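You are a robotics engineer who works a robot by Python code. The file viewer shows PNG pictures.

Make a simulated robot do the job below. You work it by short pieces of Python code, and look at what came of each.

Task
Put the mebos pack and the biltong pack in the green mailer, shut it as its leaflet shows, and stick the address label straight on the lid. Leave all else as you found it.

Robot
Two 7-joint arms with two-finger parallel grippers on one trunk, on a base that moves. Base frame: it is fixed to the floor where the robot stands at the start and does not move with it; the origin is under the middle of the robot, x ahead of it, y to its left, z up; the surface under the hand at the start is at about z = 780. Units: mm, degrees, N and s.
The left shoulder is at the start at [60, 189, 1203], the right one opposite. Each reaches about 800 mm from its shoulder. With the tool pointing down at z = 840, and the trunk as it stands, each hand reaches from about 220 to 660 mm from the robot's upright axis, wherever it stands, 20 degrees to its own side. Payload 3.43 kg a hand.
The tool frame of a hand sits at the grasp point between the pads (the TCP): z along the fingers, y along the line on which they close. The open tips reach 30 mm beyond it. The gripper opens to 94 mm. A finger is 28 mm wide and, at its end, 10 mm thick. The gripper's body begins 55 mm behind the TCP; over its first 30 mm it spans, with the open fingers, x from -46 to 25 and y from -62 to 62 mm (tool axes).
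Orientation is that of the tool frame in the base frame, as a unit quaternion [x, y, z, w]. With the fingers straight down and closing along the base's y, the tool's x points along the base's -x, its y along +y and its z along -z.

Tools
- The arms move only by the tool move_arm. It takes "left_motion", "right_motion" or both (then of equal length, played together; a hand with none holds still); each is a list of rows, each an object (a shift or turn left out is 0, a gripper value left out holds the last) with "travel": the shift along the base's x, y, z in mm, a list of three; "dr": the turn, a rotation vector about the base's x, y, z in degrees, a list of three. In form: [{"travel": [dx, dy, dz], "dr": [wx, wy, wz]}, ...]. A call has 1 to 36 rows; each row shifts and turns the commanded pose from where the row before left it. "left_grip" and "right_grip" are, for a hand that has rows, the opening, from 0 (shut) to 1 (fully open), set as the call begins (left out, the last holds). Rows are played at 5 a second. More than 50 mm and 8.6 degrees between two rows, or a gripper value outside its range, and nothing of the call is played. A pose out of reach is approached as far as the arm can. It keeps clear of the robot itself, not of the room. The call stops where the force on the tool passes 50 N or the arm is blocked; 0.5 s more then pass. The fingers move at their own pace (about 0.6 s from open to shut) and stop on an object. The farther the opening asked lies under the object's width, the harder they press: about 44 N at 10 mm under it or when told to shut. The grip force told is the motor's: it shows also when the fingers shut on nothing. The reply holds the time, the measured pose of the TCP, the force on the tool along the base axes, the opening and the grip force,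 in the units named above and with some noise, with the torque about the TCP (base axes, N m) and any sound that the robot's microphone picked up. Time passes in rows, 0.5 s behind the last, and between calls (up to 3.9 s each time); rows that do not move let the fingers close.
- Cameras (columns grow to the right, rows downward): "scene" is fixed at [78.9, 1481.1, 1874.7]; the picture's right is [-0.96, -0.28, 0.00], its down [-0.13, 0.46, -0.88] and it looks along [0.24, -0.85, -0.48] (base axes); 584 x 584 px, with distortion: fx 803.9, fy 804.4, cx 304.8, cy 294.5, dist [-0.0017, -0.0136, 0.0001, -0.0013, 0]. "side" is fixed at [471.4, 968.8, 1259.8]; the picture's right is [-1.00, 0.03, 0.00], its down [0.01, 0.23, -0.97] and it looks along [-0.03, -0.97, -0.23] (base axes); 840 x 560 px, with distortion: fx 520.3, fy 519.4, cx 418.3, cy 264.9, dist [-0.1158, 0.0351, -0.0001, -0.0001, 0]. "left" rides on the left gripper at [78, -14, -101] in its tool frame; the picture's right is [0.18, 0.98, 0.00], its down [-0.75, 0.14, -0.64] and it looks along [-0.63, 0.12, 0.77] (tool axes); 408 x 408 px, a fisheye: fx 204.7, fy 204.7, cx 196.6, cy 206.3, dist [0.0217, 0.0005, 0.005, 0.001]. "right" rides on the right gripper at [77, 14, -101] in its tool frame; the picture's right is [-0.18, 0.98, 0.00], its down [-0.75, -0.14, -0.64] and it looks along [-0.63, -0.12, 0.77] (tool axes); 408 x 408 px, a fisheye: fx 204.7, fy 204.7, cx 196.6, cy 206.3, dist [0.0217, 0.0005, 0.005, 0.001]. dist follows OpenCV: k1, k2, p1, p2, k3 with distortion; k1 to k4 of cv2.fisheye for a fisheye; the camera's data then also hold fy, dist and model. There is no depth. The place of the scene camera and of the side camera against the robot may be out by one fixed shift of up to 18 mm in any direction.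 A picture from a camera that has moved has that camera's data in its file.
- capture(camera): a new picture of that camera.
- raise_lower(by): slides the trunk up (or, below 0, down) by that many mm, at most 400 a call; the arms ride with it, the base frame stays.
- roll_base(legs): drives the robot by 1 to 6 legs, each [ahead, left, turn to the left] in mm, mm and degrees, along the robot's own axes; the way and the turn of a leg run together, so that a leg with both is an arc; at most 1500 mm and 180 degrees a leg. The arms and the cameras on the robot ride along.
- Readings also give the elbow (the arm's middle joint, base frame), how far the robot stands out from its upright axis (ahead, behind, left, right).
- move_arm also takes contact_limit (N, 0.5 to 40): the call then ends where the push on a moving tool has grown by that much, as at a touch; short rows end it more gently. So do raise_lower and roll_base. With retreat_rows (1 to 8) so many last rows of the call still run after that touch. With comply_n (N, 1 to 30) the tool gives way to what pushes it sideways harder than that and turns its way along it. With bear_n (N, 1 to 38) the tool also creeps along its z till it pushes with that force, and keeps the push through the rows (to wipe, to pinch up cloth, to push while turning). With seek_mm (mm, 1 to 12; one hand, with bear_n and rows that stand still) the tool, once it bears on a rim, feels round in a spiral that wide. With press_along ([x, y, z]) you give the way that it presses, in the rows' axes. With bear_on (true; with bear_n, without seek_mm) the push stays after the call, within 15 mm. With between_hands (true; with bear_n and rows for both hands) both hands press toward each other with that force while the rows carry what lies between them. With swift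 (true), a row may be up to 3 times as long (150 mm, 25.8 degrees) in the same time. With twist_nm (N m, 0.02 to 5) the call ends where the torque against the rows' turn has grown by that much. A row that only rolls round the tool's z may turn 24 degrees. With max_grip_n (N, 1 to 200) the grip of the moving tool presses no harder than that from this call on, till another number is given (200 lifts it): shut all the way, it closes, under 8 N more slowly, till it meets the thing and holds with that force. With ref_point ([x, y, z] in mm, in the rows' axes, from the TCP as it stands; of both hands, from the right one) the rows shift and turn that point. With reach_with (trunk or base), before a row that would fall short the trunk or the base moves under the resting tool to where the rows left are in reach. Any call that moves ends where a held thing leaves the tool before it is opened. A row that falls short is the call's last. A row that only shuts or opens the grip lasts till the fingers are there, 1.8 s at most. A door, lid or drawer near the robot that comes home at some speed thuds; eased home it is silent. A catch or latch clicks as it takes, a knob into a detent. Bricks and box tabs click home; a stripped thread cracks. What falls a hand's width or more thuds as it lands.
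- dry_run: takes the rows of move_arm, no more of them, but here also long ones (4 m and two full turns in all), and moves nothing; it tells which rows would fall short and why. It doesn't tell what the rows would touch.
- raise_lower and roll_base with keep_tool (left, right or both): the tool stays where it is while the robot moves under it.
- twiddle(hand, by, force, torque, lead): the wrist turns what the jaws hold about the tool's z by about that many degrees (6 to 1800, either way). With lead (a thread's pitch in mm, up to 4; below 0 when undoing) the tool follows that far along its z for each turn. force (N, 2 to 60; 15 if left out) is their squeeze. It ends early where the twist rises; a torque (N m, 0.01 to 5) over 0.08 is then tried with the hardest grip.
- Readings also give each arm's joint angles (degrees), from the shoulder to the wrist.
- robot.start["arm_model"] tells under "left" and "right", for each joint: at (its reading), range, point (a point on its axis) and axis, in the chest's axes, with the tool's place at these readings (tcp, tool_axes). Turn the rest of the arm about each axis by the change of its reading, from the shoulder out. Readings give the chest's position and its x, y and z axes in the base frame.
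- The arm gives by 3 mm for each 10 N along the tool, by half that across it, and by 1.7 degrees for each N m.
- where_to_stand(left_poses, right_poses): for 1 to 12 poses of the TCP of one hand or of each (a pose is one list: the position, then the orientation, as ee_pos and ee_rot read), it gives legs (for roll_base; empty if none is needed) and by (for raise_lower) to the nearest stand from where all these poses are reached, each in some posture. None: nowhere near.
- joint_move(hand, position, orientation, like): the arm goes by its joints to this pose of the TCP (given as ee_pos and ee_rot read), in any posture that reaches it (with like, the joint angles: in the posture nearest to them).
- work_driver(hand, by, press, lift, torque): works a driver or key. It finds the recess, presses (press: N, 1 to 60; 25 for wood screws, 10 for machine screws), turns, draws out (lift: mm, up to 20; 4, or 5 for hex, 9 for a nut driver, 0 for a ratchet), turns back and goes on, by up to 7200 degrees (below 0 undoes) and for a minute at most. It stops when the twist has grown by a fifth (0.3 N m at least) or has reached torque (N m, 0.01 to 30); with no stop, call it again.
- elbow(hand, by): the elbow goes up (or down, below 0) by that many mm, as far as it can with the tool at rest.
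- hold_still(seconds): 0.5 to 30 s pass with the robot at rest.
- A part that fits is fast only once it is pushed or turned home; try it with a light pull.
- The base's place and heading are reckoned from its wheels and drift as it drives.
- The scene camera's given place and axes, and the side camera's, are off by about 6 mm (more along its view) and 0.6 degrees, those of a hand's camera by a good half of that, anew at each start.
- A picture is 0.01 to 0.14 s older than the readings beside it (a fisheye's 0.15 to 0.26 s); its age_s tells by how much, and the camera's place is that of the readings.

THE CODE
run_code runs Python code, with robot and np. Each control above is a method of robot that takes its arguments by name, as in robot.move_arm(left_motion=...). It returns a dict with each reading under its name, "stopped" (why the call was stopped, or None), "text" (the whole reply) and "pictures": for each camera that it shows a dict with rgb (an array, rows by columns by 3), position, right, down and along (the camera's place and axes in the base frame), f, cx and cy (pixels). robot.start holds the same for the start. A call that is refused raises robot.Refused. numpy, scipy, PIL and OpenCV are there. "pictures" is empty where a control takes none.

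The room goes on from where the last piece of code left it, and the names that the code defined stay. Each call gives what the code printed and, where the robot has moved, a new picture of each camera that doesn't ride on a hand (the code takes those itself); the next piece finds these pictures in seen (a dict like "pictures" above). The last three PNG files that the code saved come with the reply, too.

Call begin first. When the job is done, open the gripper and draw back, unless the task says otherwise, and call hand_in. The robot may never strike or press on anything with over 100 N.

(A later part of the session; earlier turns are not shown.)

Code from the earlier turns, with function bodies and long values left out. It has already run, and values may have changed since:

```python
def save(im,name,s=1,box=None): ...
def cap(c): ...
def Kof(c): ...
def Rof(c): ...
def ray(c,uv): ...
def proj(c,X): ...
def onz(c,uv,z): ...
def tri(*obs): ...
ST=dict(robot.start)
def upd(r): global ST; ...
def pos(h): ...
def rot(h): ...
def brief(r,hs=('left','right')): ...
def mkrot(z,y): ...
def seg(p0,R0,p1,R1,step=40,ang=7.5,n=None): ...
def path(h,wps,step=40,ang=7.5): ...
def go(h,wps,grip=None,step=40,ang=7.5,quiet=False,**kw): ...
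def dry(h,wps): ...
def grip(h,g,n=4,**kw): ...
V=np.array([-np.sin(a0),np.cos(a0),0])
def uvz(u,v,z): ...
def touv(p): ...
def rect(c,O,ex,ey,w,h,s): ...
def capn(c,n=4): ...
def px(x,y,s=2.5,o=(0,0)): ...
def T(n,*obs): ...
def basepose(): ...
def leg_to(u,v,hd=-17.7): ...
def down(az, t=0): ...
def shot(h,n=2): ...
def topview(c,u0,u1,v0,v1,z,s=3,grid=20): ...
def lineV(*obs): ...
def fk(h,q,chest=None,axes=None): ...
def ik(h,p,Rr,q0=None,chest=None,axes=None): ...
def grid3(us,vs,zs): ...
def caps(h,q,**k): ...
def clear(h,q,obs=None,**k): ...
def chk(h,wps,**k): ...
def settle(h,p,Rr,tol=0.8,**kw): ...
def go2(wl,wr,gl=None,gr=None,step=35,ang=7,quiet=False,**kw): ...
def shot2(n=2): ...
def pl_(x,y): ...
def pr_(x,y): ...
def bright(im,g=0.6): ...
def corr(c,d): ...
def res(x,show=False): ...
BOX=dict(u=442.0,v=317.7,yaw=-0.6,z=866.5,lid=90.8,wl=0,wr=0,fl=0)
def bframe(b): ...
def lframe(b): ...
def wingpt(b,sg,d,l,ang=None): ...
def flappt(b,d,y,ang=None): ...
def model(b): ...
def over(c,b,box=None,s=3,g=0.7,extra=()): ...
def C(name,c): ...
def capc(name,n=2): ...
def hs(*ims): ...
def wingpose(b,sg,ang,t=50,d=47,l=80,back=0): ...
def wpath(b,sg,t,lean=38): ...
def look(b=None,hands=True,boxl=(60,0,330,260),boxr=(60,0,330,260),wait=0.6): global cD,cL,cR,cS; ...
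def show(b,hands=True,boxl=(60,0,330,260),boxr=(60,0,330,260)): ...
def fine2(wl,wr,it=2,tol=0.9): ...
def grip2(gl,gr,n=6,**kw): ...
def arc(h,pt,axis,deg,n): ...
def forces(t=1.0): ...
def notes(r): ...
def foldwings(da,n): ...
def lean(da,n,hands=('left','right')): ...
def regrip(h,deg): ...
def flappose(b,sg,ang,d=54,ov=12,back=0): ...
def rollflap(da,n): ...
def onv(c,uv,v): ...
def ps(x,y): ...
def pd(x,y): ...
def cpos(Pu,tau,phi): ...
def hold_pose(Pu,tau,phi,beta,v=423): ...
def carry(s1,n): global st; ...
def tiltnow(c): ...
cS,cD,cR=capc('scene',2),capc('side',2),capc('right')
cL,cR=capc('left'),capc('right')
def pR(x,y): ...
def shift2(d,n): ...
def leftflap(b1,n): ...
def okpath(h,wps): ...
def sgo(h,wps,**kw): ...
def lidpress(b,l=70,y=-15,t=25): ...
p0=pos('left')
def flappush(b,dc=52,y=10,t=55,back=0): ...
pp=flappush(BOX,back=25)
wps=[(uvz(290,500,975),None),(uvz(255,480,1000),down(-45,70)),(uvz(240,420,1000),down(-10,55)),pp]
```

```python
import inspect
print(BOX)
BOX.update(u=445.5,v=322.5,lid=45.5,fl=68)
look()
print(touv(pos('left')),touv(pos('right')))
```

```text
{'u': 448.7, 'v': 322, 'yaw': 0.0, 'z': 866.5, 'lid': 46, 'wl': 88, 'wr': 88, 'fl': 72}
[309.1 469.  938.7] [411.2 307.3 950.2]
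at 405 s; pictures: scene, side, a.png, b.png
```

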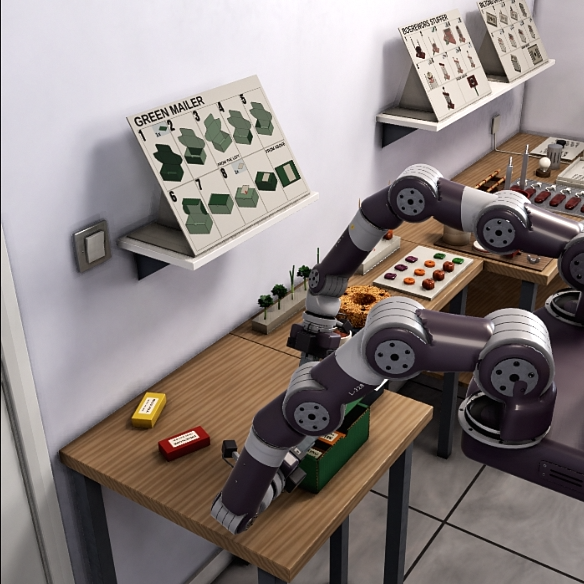

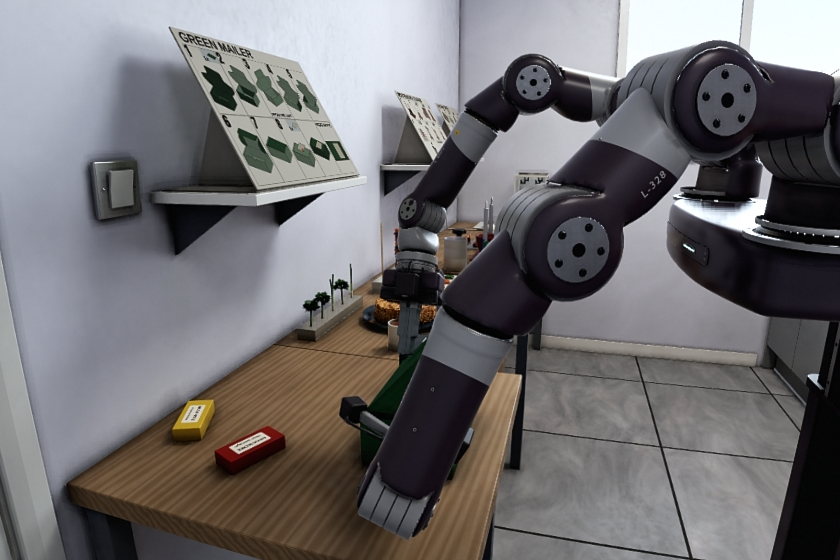

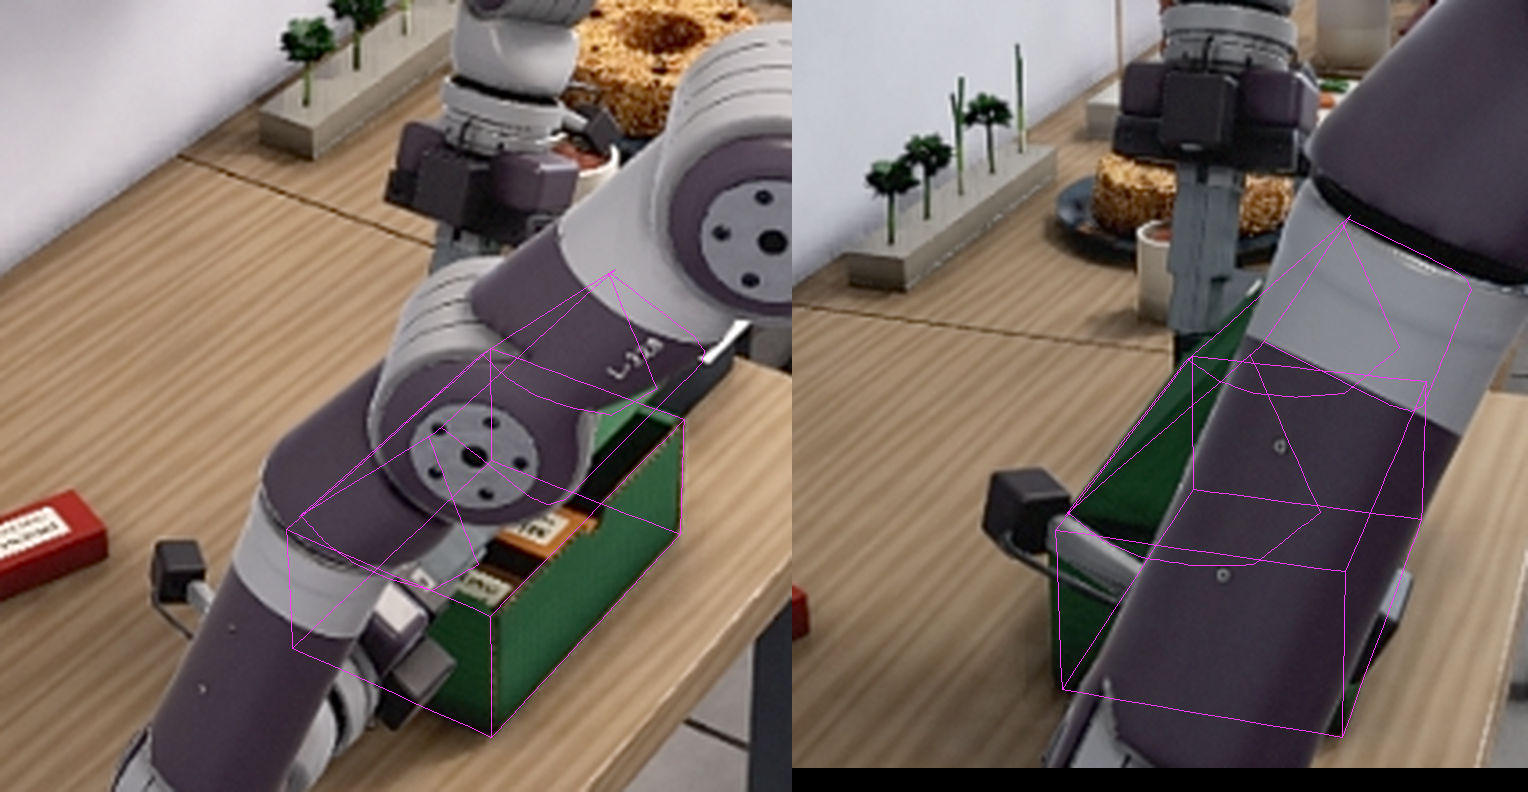

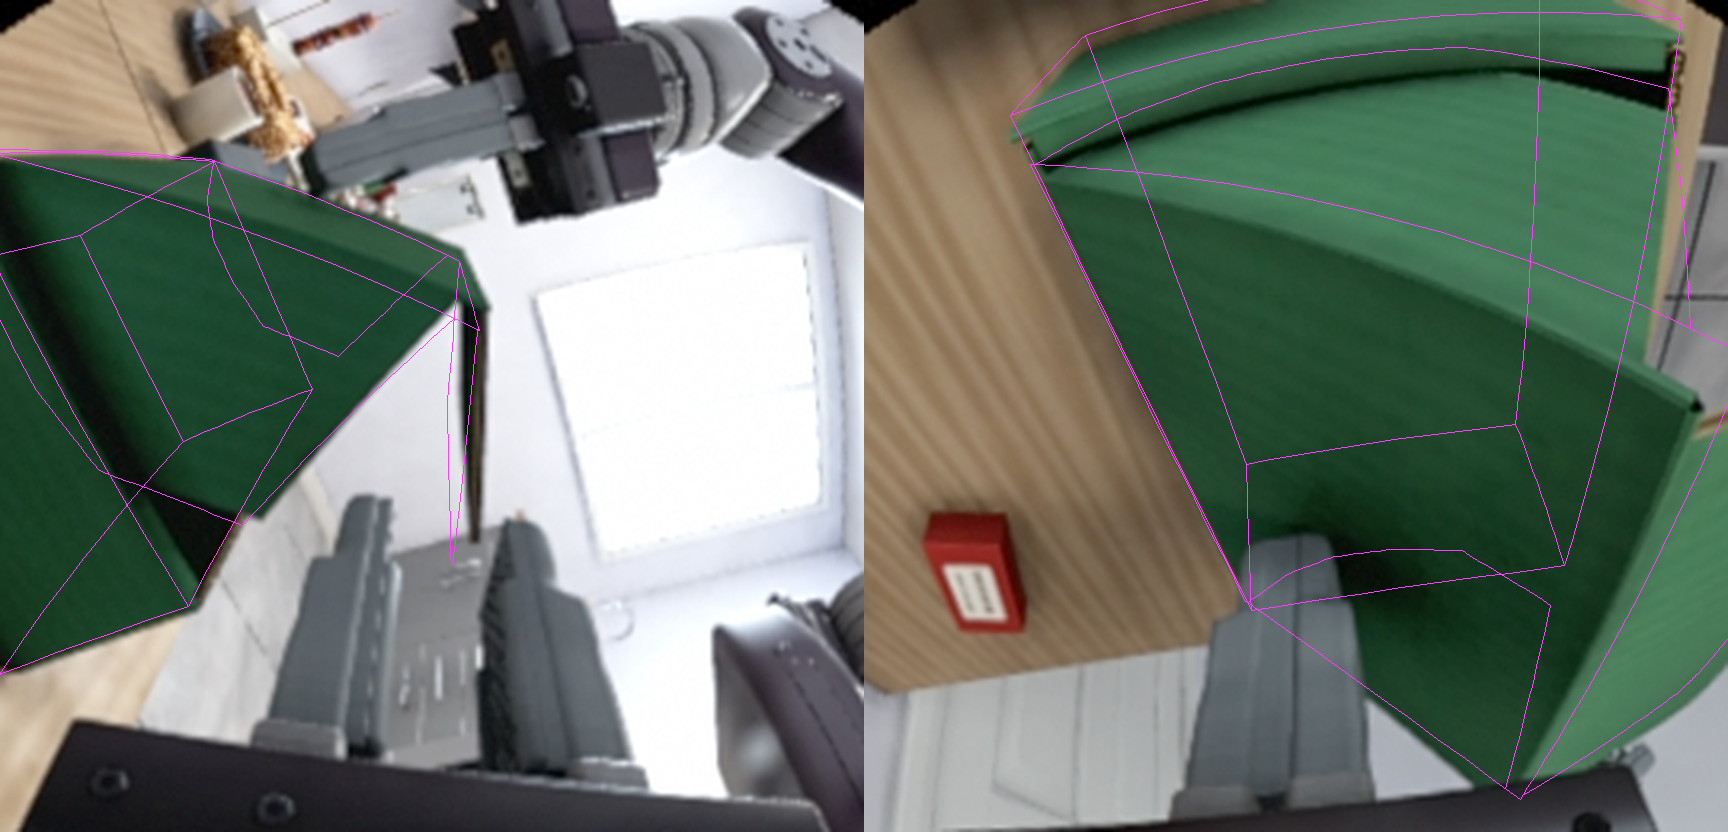

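```python
for p,Q in wps: print(touv(p).round(1), None if Q is None else Q.as_quat().round(3))
p,Q=flappush(BOX,back=25); print(touv(p),touv(flappt(BOX,74,0)))
wps2=list(wps[:-1])+[(p,Q)]
r=sgo('left',wps2[:1])
grip('left',0,3)
r=sgo('left',wps2[1:])
look()
```

```text
[290. 500. 975.] None
[ 255.  480. 1000.] [ 0.4  0.7 -0.3  0.5]
[ 240.  420. 1000.] [ 0.2  0.9 -0.1  0.4]
[260.6 332.  978.5] [ 0.1  0.9 -0.1  0.5]
[255.5 332.5 981.5] [283.6 322.5 933.4]
stopped=None t=407.4
 left p=[429.7, 389.6, 974.8] z=[-0.3, -0.95, -0.0] y=[-0.45, 0.14, 0.88] F=[0.3, 0.3, -0.6] M=[-0.01, -0.01, -0.03] w=0.1 g=29.7 j=[29.3, 74.5, 43.5, 40.7, -117.6, -100.0, -99.7]
 # left joints allow a turn about the tool's z of: [80.0, -280.0]
at 415 s; pictures: scene, side, a.png, b.png
```

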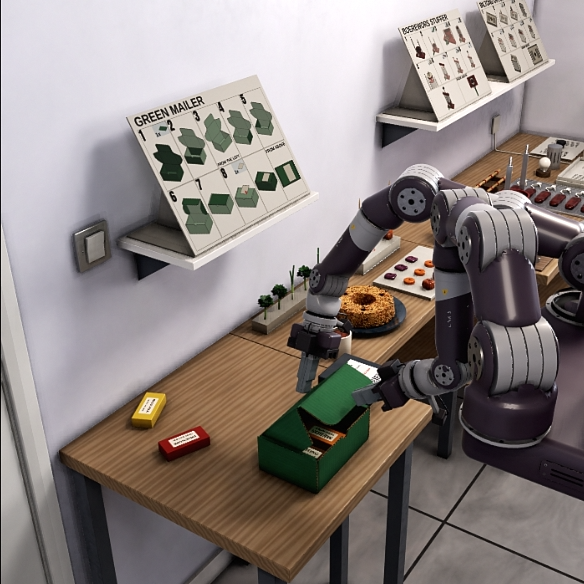

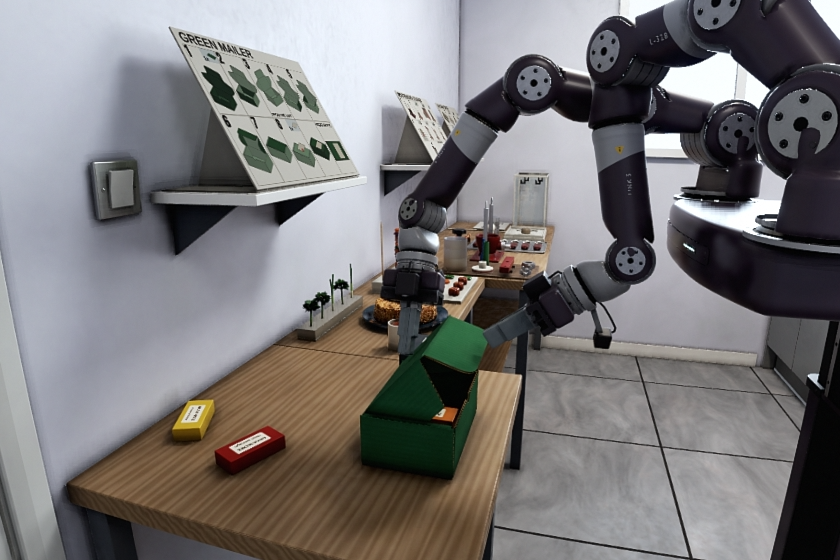

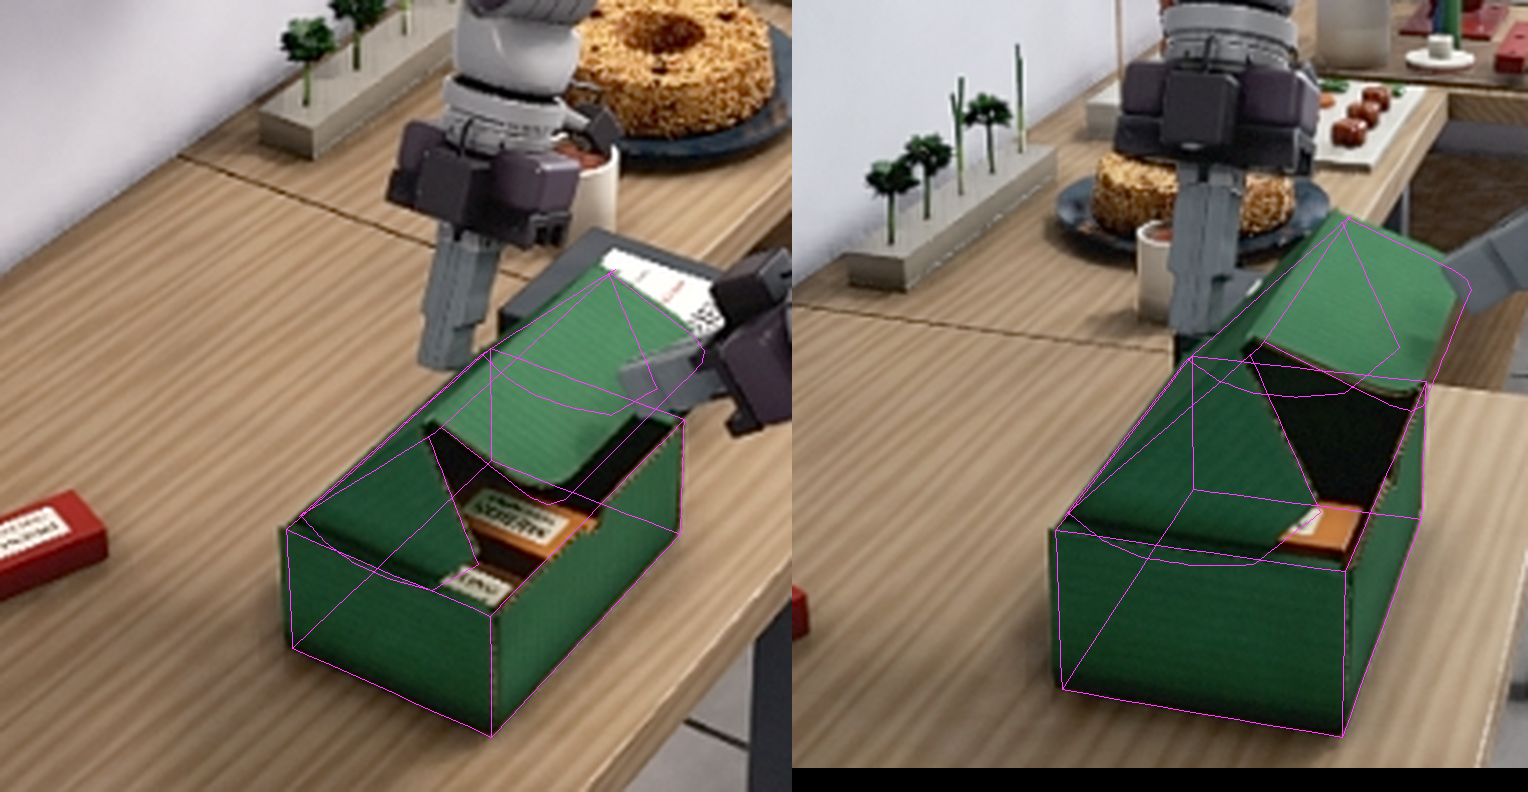

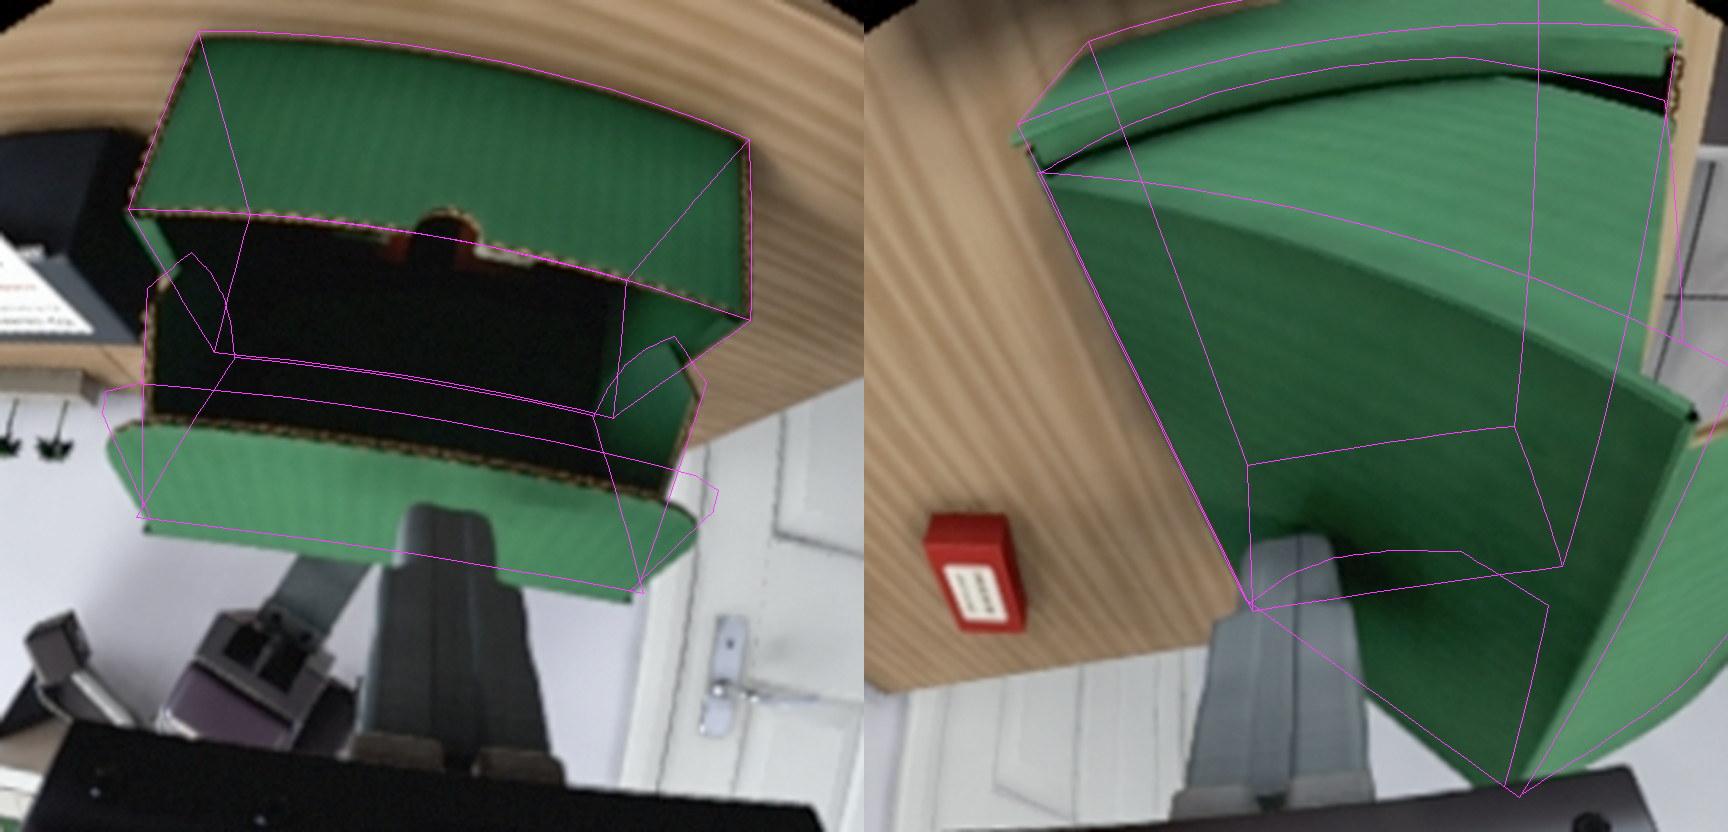

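```python
BOX.update(u=446,v=322.5,lid=48,fl=67)
show(BOX,True,(60,0,330,260),(60,0,330,260))
print(touv(lidpress(BOX)[0]),touv(pos('right')))
```

```text
[409.8 307.1 952.4] [411.  306.7 949.7]
at 415 s; pictures: a.png, b.png
```

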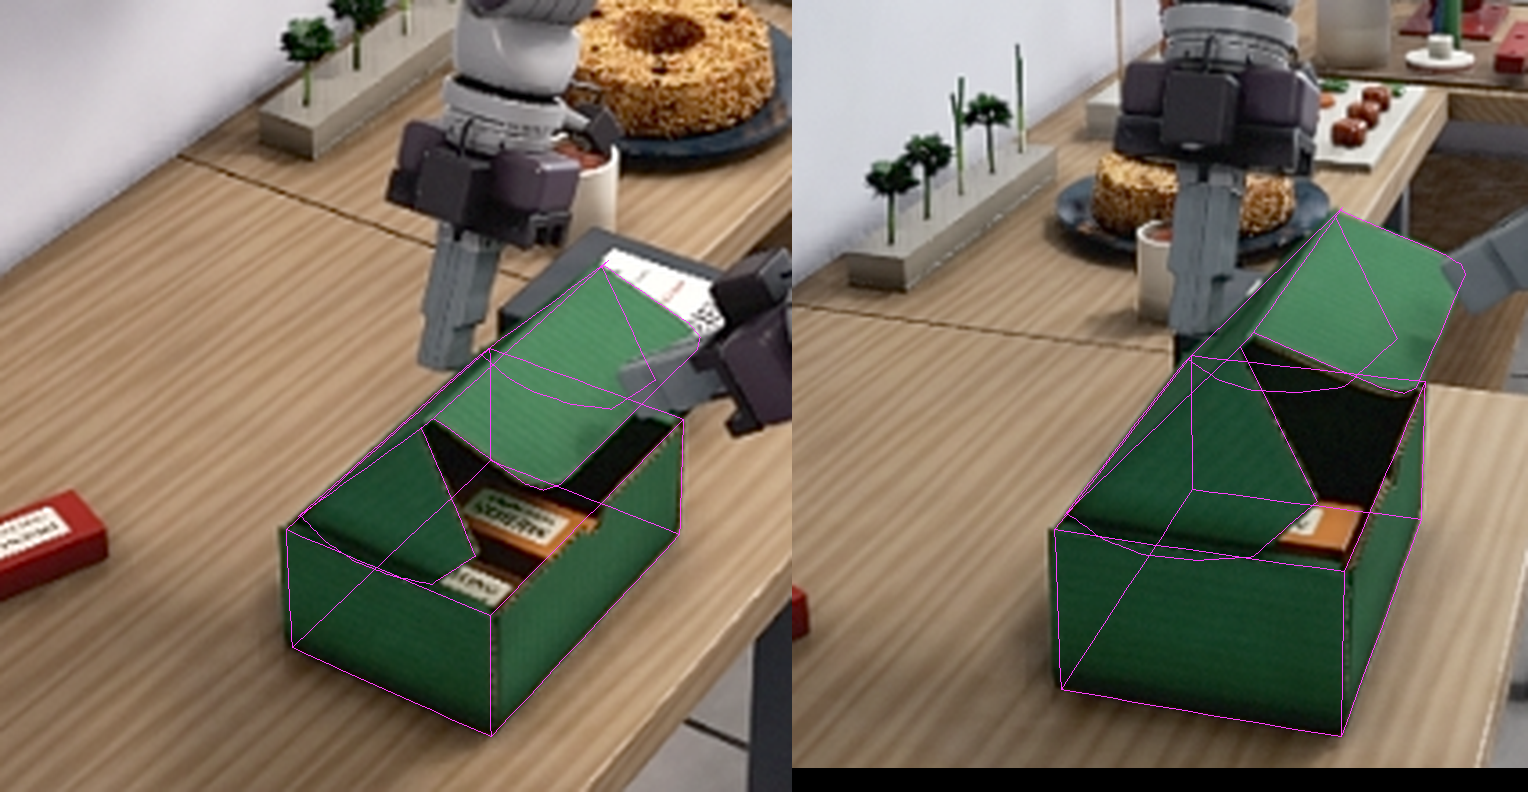

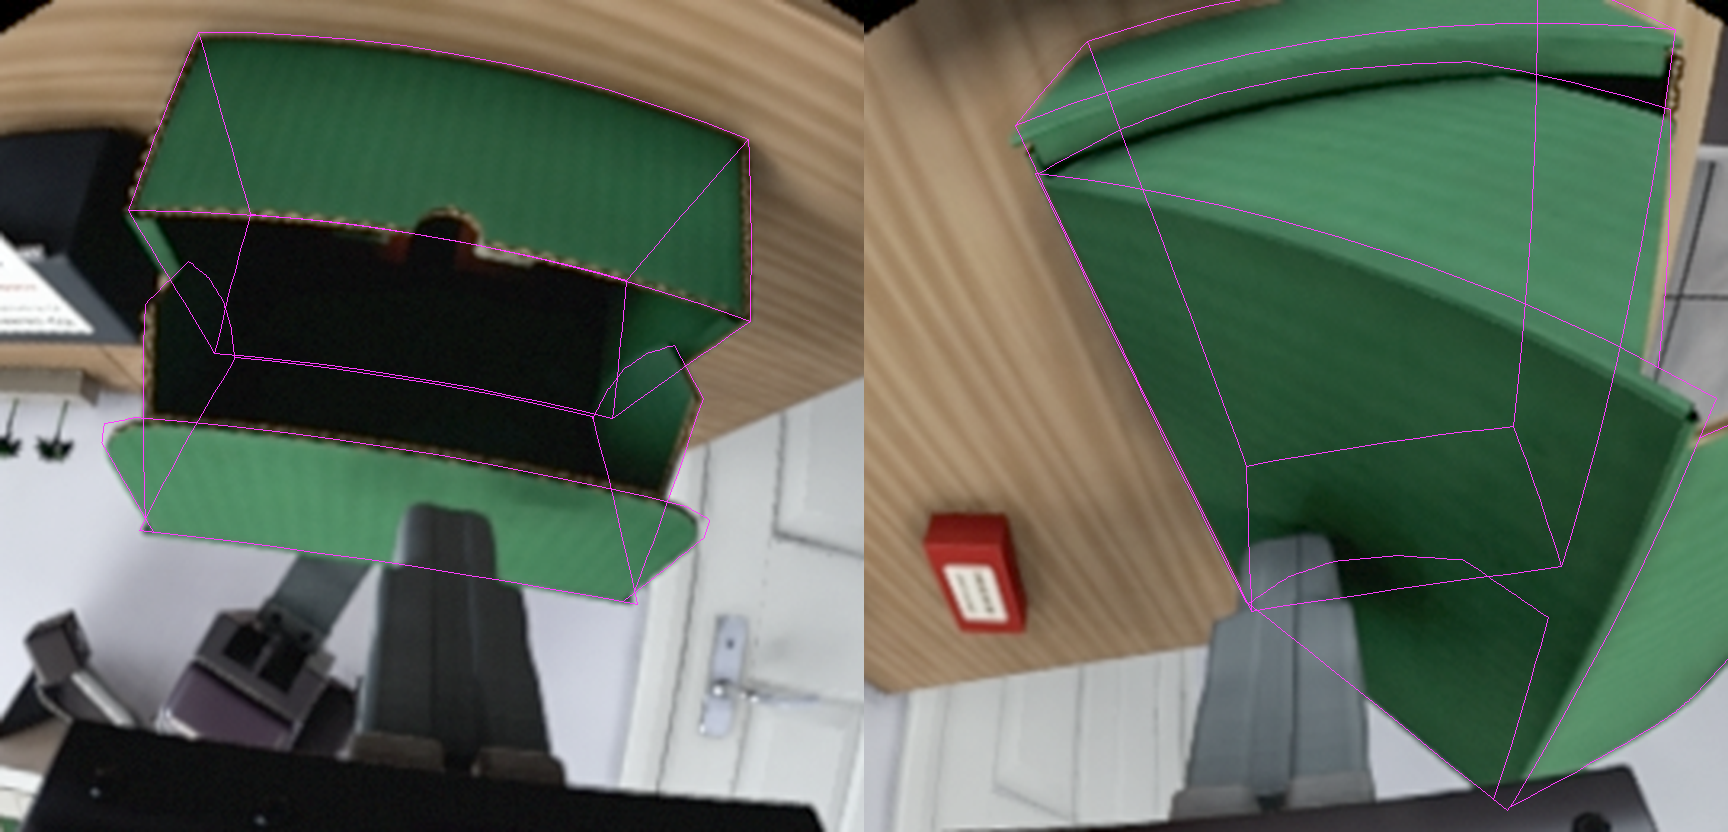

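```python
w=[flappush(BOX,dc=50,back=4)]
r=sgo('left',w,step=15)
w=[flappush(dict(BOX,fl=f),dc=50) for f in (67,72,77,82,88)]
r=sgo('left',w,step=4)
brief(r)
BOX.update(fl=88)
look()
```

```text
stopped=None t=418.4
 left p=[378.3, 227.1, 952.7] z=[0.78, -0.25, -0.57] y=[0.3, 0.95, -0.0] F=[-1.3, 0.9, 1.8] M=[0.03, 0.0, 0.0] w=0.1 g=29.4 j=[-42.7, 46.8, 46.8, 96.7, 38.8, -63.3, 7.8]
 right p=[484.9, 167.2, 949.9] z=[0.13, 0.4, -0.91] y=[-0.95, 0.31, 0.0] F=[0.2, -0.6, 0.3] M=[0.02, 0.02, 0.0] w=0.1 g=26.7 j=[-11.0, 76.2, -9.9, 81.5, -135.3, -35.8, 63.4]
 # left joints allow a turn about the tool's z of: [180.0, -170.0]
at 419 s; pictures: scene, side, a.png, b.png
```

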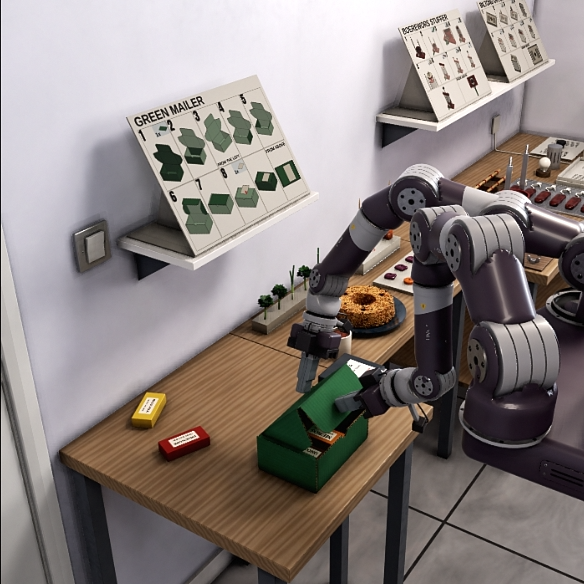

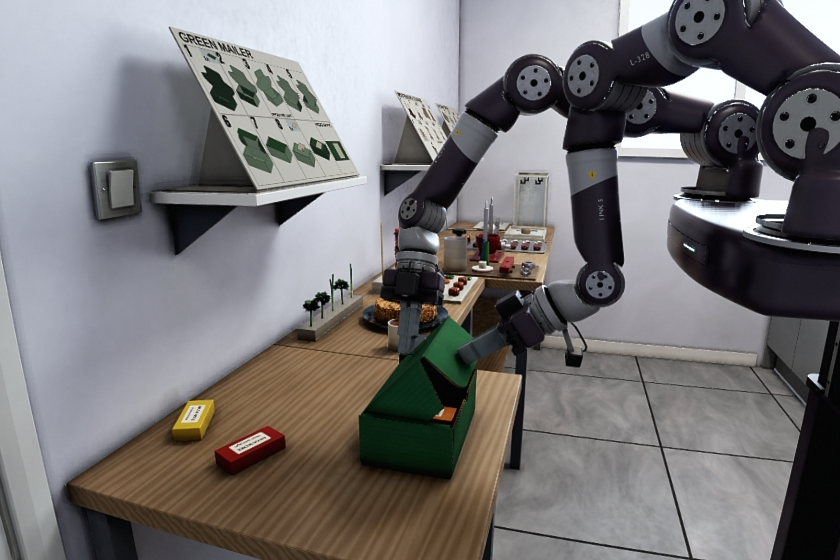

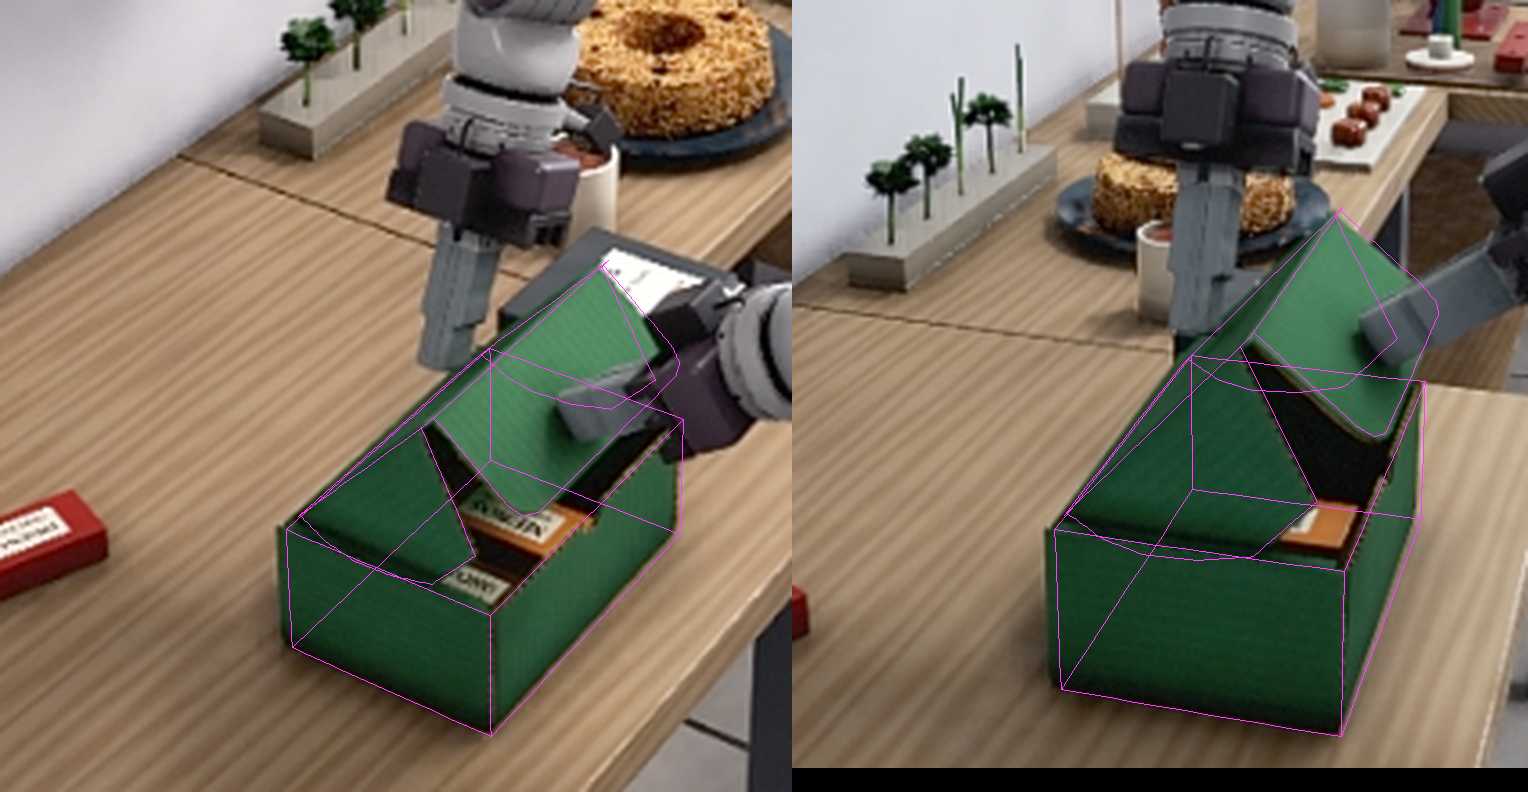

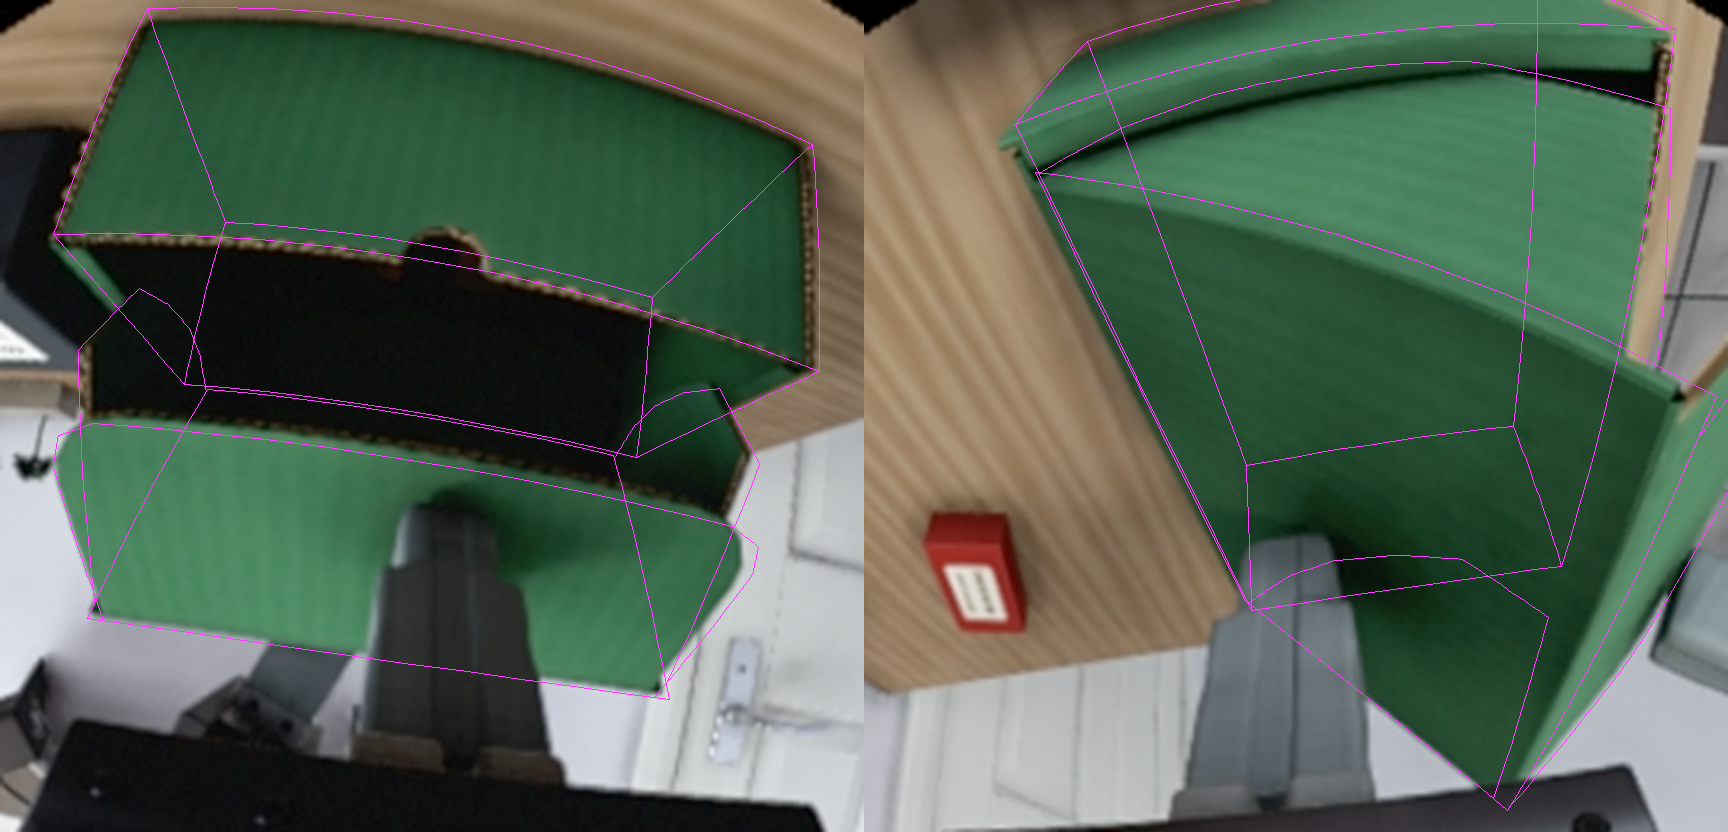

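```python
BOX.update(u=448.5,lid=46.5)
w=[flappush(dict(BOX,fl=f,lid=l),dc=50) for f,l in ((92,46.7),(96,46.5),(100,46.5),(104,46.5),(108,46.5))]
r=sgo('left',w,step=3)
brief(r)
BOX.update(fl=108)
look()
```

```text
stopped=None t=421.1
 left p=[391.3, 224.3, 938.2] z=[0.78, -0.25, -0.58] y=[0.3, 0.95, -0.0] F=[-0.6, 0.6, 0.4] M=[0.05, 0.06, 0.02] w=0.1 g=30.1 j=[-40.4, 49.8, 45.9, 93.2, 36.9, -61.9, 6.8]
 right p=[485.1, 167.1, 950.2] z=[0.13, 0.4, -0.91] y=[-0.95, 0.31, 0.0] F=[1.1, -0.6, 1.7] M=[0.0, -0.02, 0.02] w=0.1 g=27.2 j=[-10.9, 76.1, -9.9, 81.5, -135.3, -35.8, 63.5]
 # left joints allow a turn about the tool's z of: [180.0, -170.0]
at 422 s; pictures: scene, side, a.png, b.png
```

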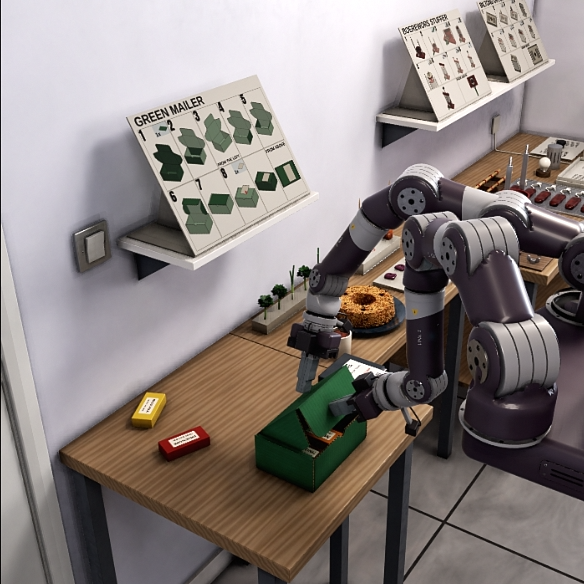

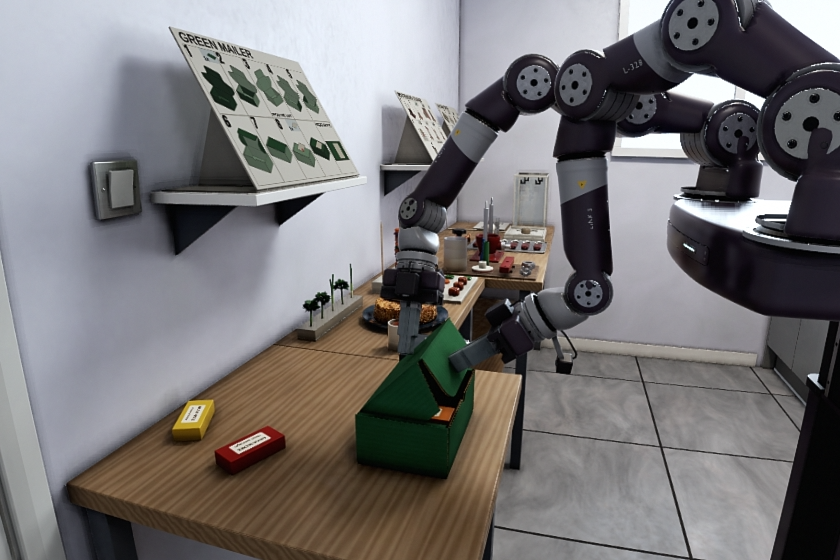

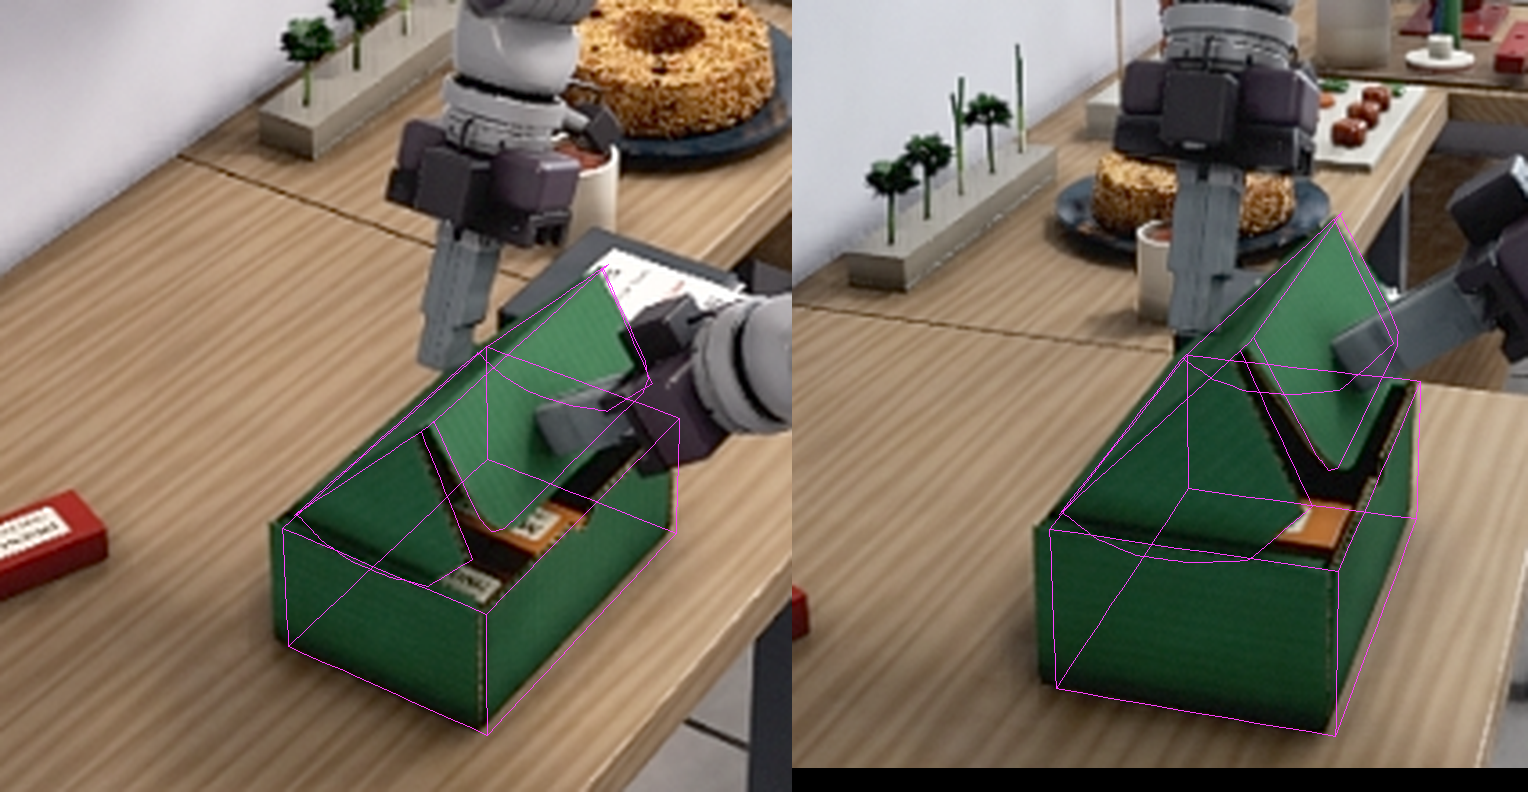

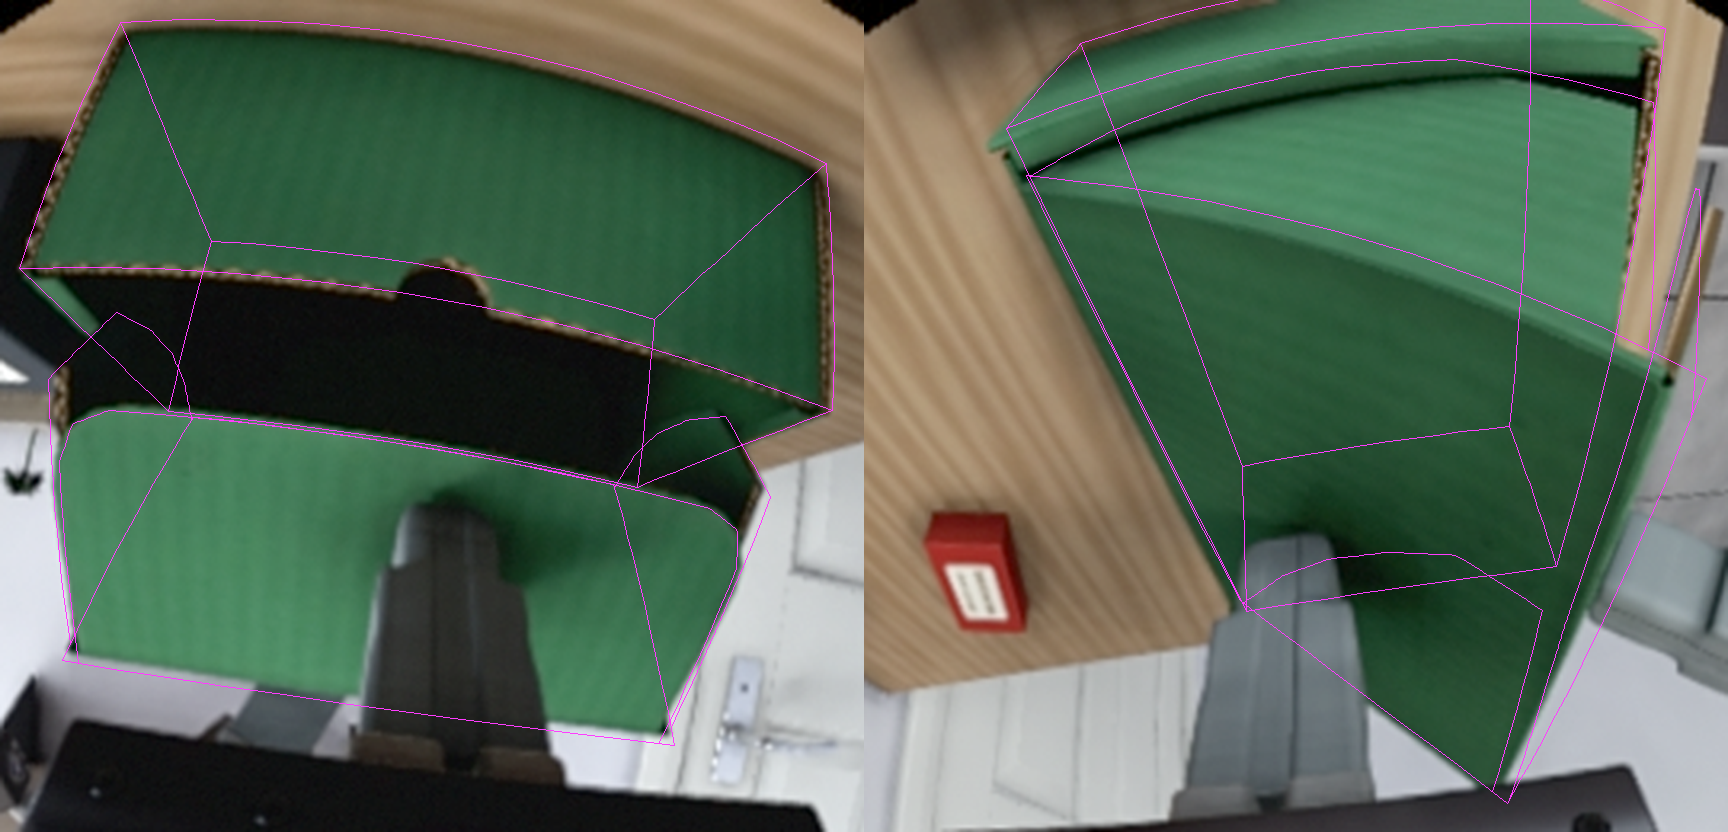

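```python
BOX.update(u=452.5,lid=44.5,fl=103)
def show2(b=None):
    b=b or BOX
    save(hs([over(cS,b,(245,345,395,500),5.6),over(cD,b,(345,305,505,485),4.8)]),'a.png') 
    save(hs([over(cL,b,(60,0,330,260),3.2),over(cR,b,(60,0,330,260),3.2)]),'b.png')
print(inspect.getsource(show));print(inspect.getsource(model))
show2()
print(touv(lidpress(BOX)[0]),touv(pos('right')),touv(flappush(BOX,dc=50)[0]),touv(pos('left')))
```

```text
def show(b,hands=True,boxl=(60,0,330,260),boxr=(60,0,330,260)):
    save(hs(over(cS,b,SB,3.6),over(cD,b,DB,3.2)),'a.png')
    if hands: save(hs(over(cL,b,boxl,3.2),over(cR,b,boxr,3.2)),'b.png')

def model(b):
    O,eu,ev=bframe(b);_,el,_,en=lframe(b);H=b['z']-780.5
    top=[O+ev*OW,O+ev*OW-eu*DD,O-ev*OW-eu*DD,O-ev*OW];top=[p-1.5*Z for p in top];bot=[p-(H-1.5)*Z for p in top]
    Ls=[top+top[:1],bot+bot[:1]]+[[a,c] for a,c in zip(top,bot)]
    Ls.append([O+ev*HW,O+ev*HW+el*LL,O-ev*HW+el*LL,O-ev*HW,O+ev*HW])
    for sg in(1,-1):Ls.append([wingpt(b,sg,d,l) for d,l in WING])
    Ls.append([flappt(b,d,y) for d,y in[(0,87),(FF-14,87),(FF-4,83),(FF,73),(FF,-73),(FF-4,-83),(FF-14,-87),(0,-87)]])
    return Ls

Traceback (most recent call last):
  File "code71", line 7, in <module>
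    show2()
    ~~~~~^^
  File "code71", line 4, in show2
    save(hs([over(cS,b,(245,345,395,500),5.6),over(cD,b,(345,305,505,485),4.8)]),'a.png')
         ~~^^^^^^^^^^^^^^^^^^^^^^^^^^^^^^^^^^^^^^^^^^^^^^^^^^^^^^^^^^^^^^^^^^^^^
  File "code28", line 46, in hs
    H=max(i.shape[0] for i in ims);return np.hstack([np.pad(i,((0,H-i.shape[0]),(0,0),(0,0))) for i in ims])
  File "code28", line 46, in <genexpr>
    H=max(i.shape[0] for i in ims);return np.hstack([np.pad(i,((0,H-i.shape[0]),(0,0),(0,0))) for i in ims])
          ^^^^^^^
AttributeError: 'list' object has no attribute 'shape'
at 422 s; pictures: none, as the robot has not moved
```

```python
def show2(b=None):
    b=b or BOX
    save(hs(over(cS,b,(245,345,395,500),5.6),over(cD,b,(345,305,505,485),4.8)),'a.png') 
    save(hs(over(cL,b,(60,0,330,260),3.2),over(cR,b,(60,0,330,260),3.2)),'b.png')
show2()
print(touv(lidpress(BOX)[0]),touv(pos('right')),touv(flappush(BOX,dc=50)[0]),touv(pos('left')))
```

```text
[413.1 307.1 949.5] [411.2 306.6 950.1] [304.6 332.5 935.9] [304.7 332.6 938.3]
at 422 s; pictures: a.png, b.png
```

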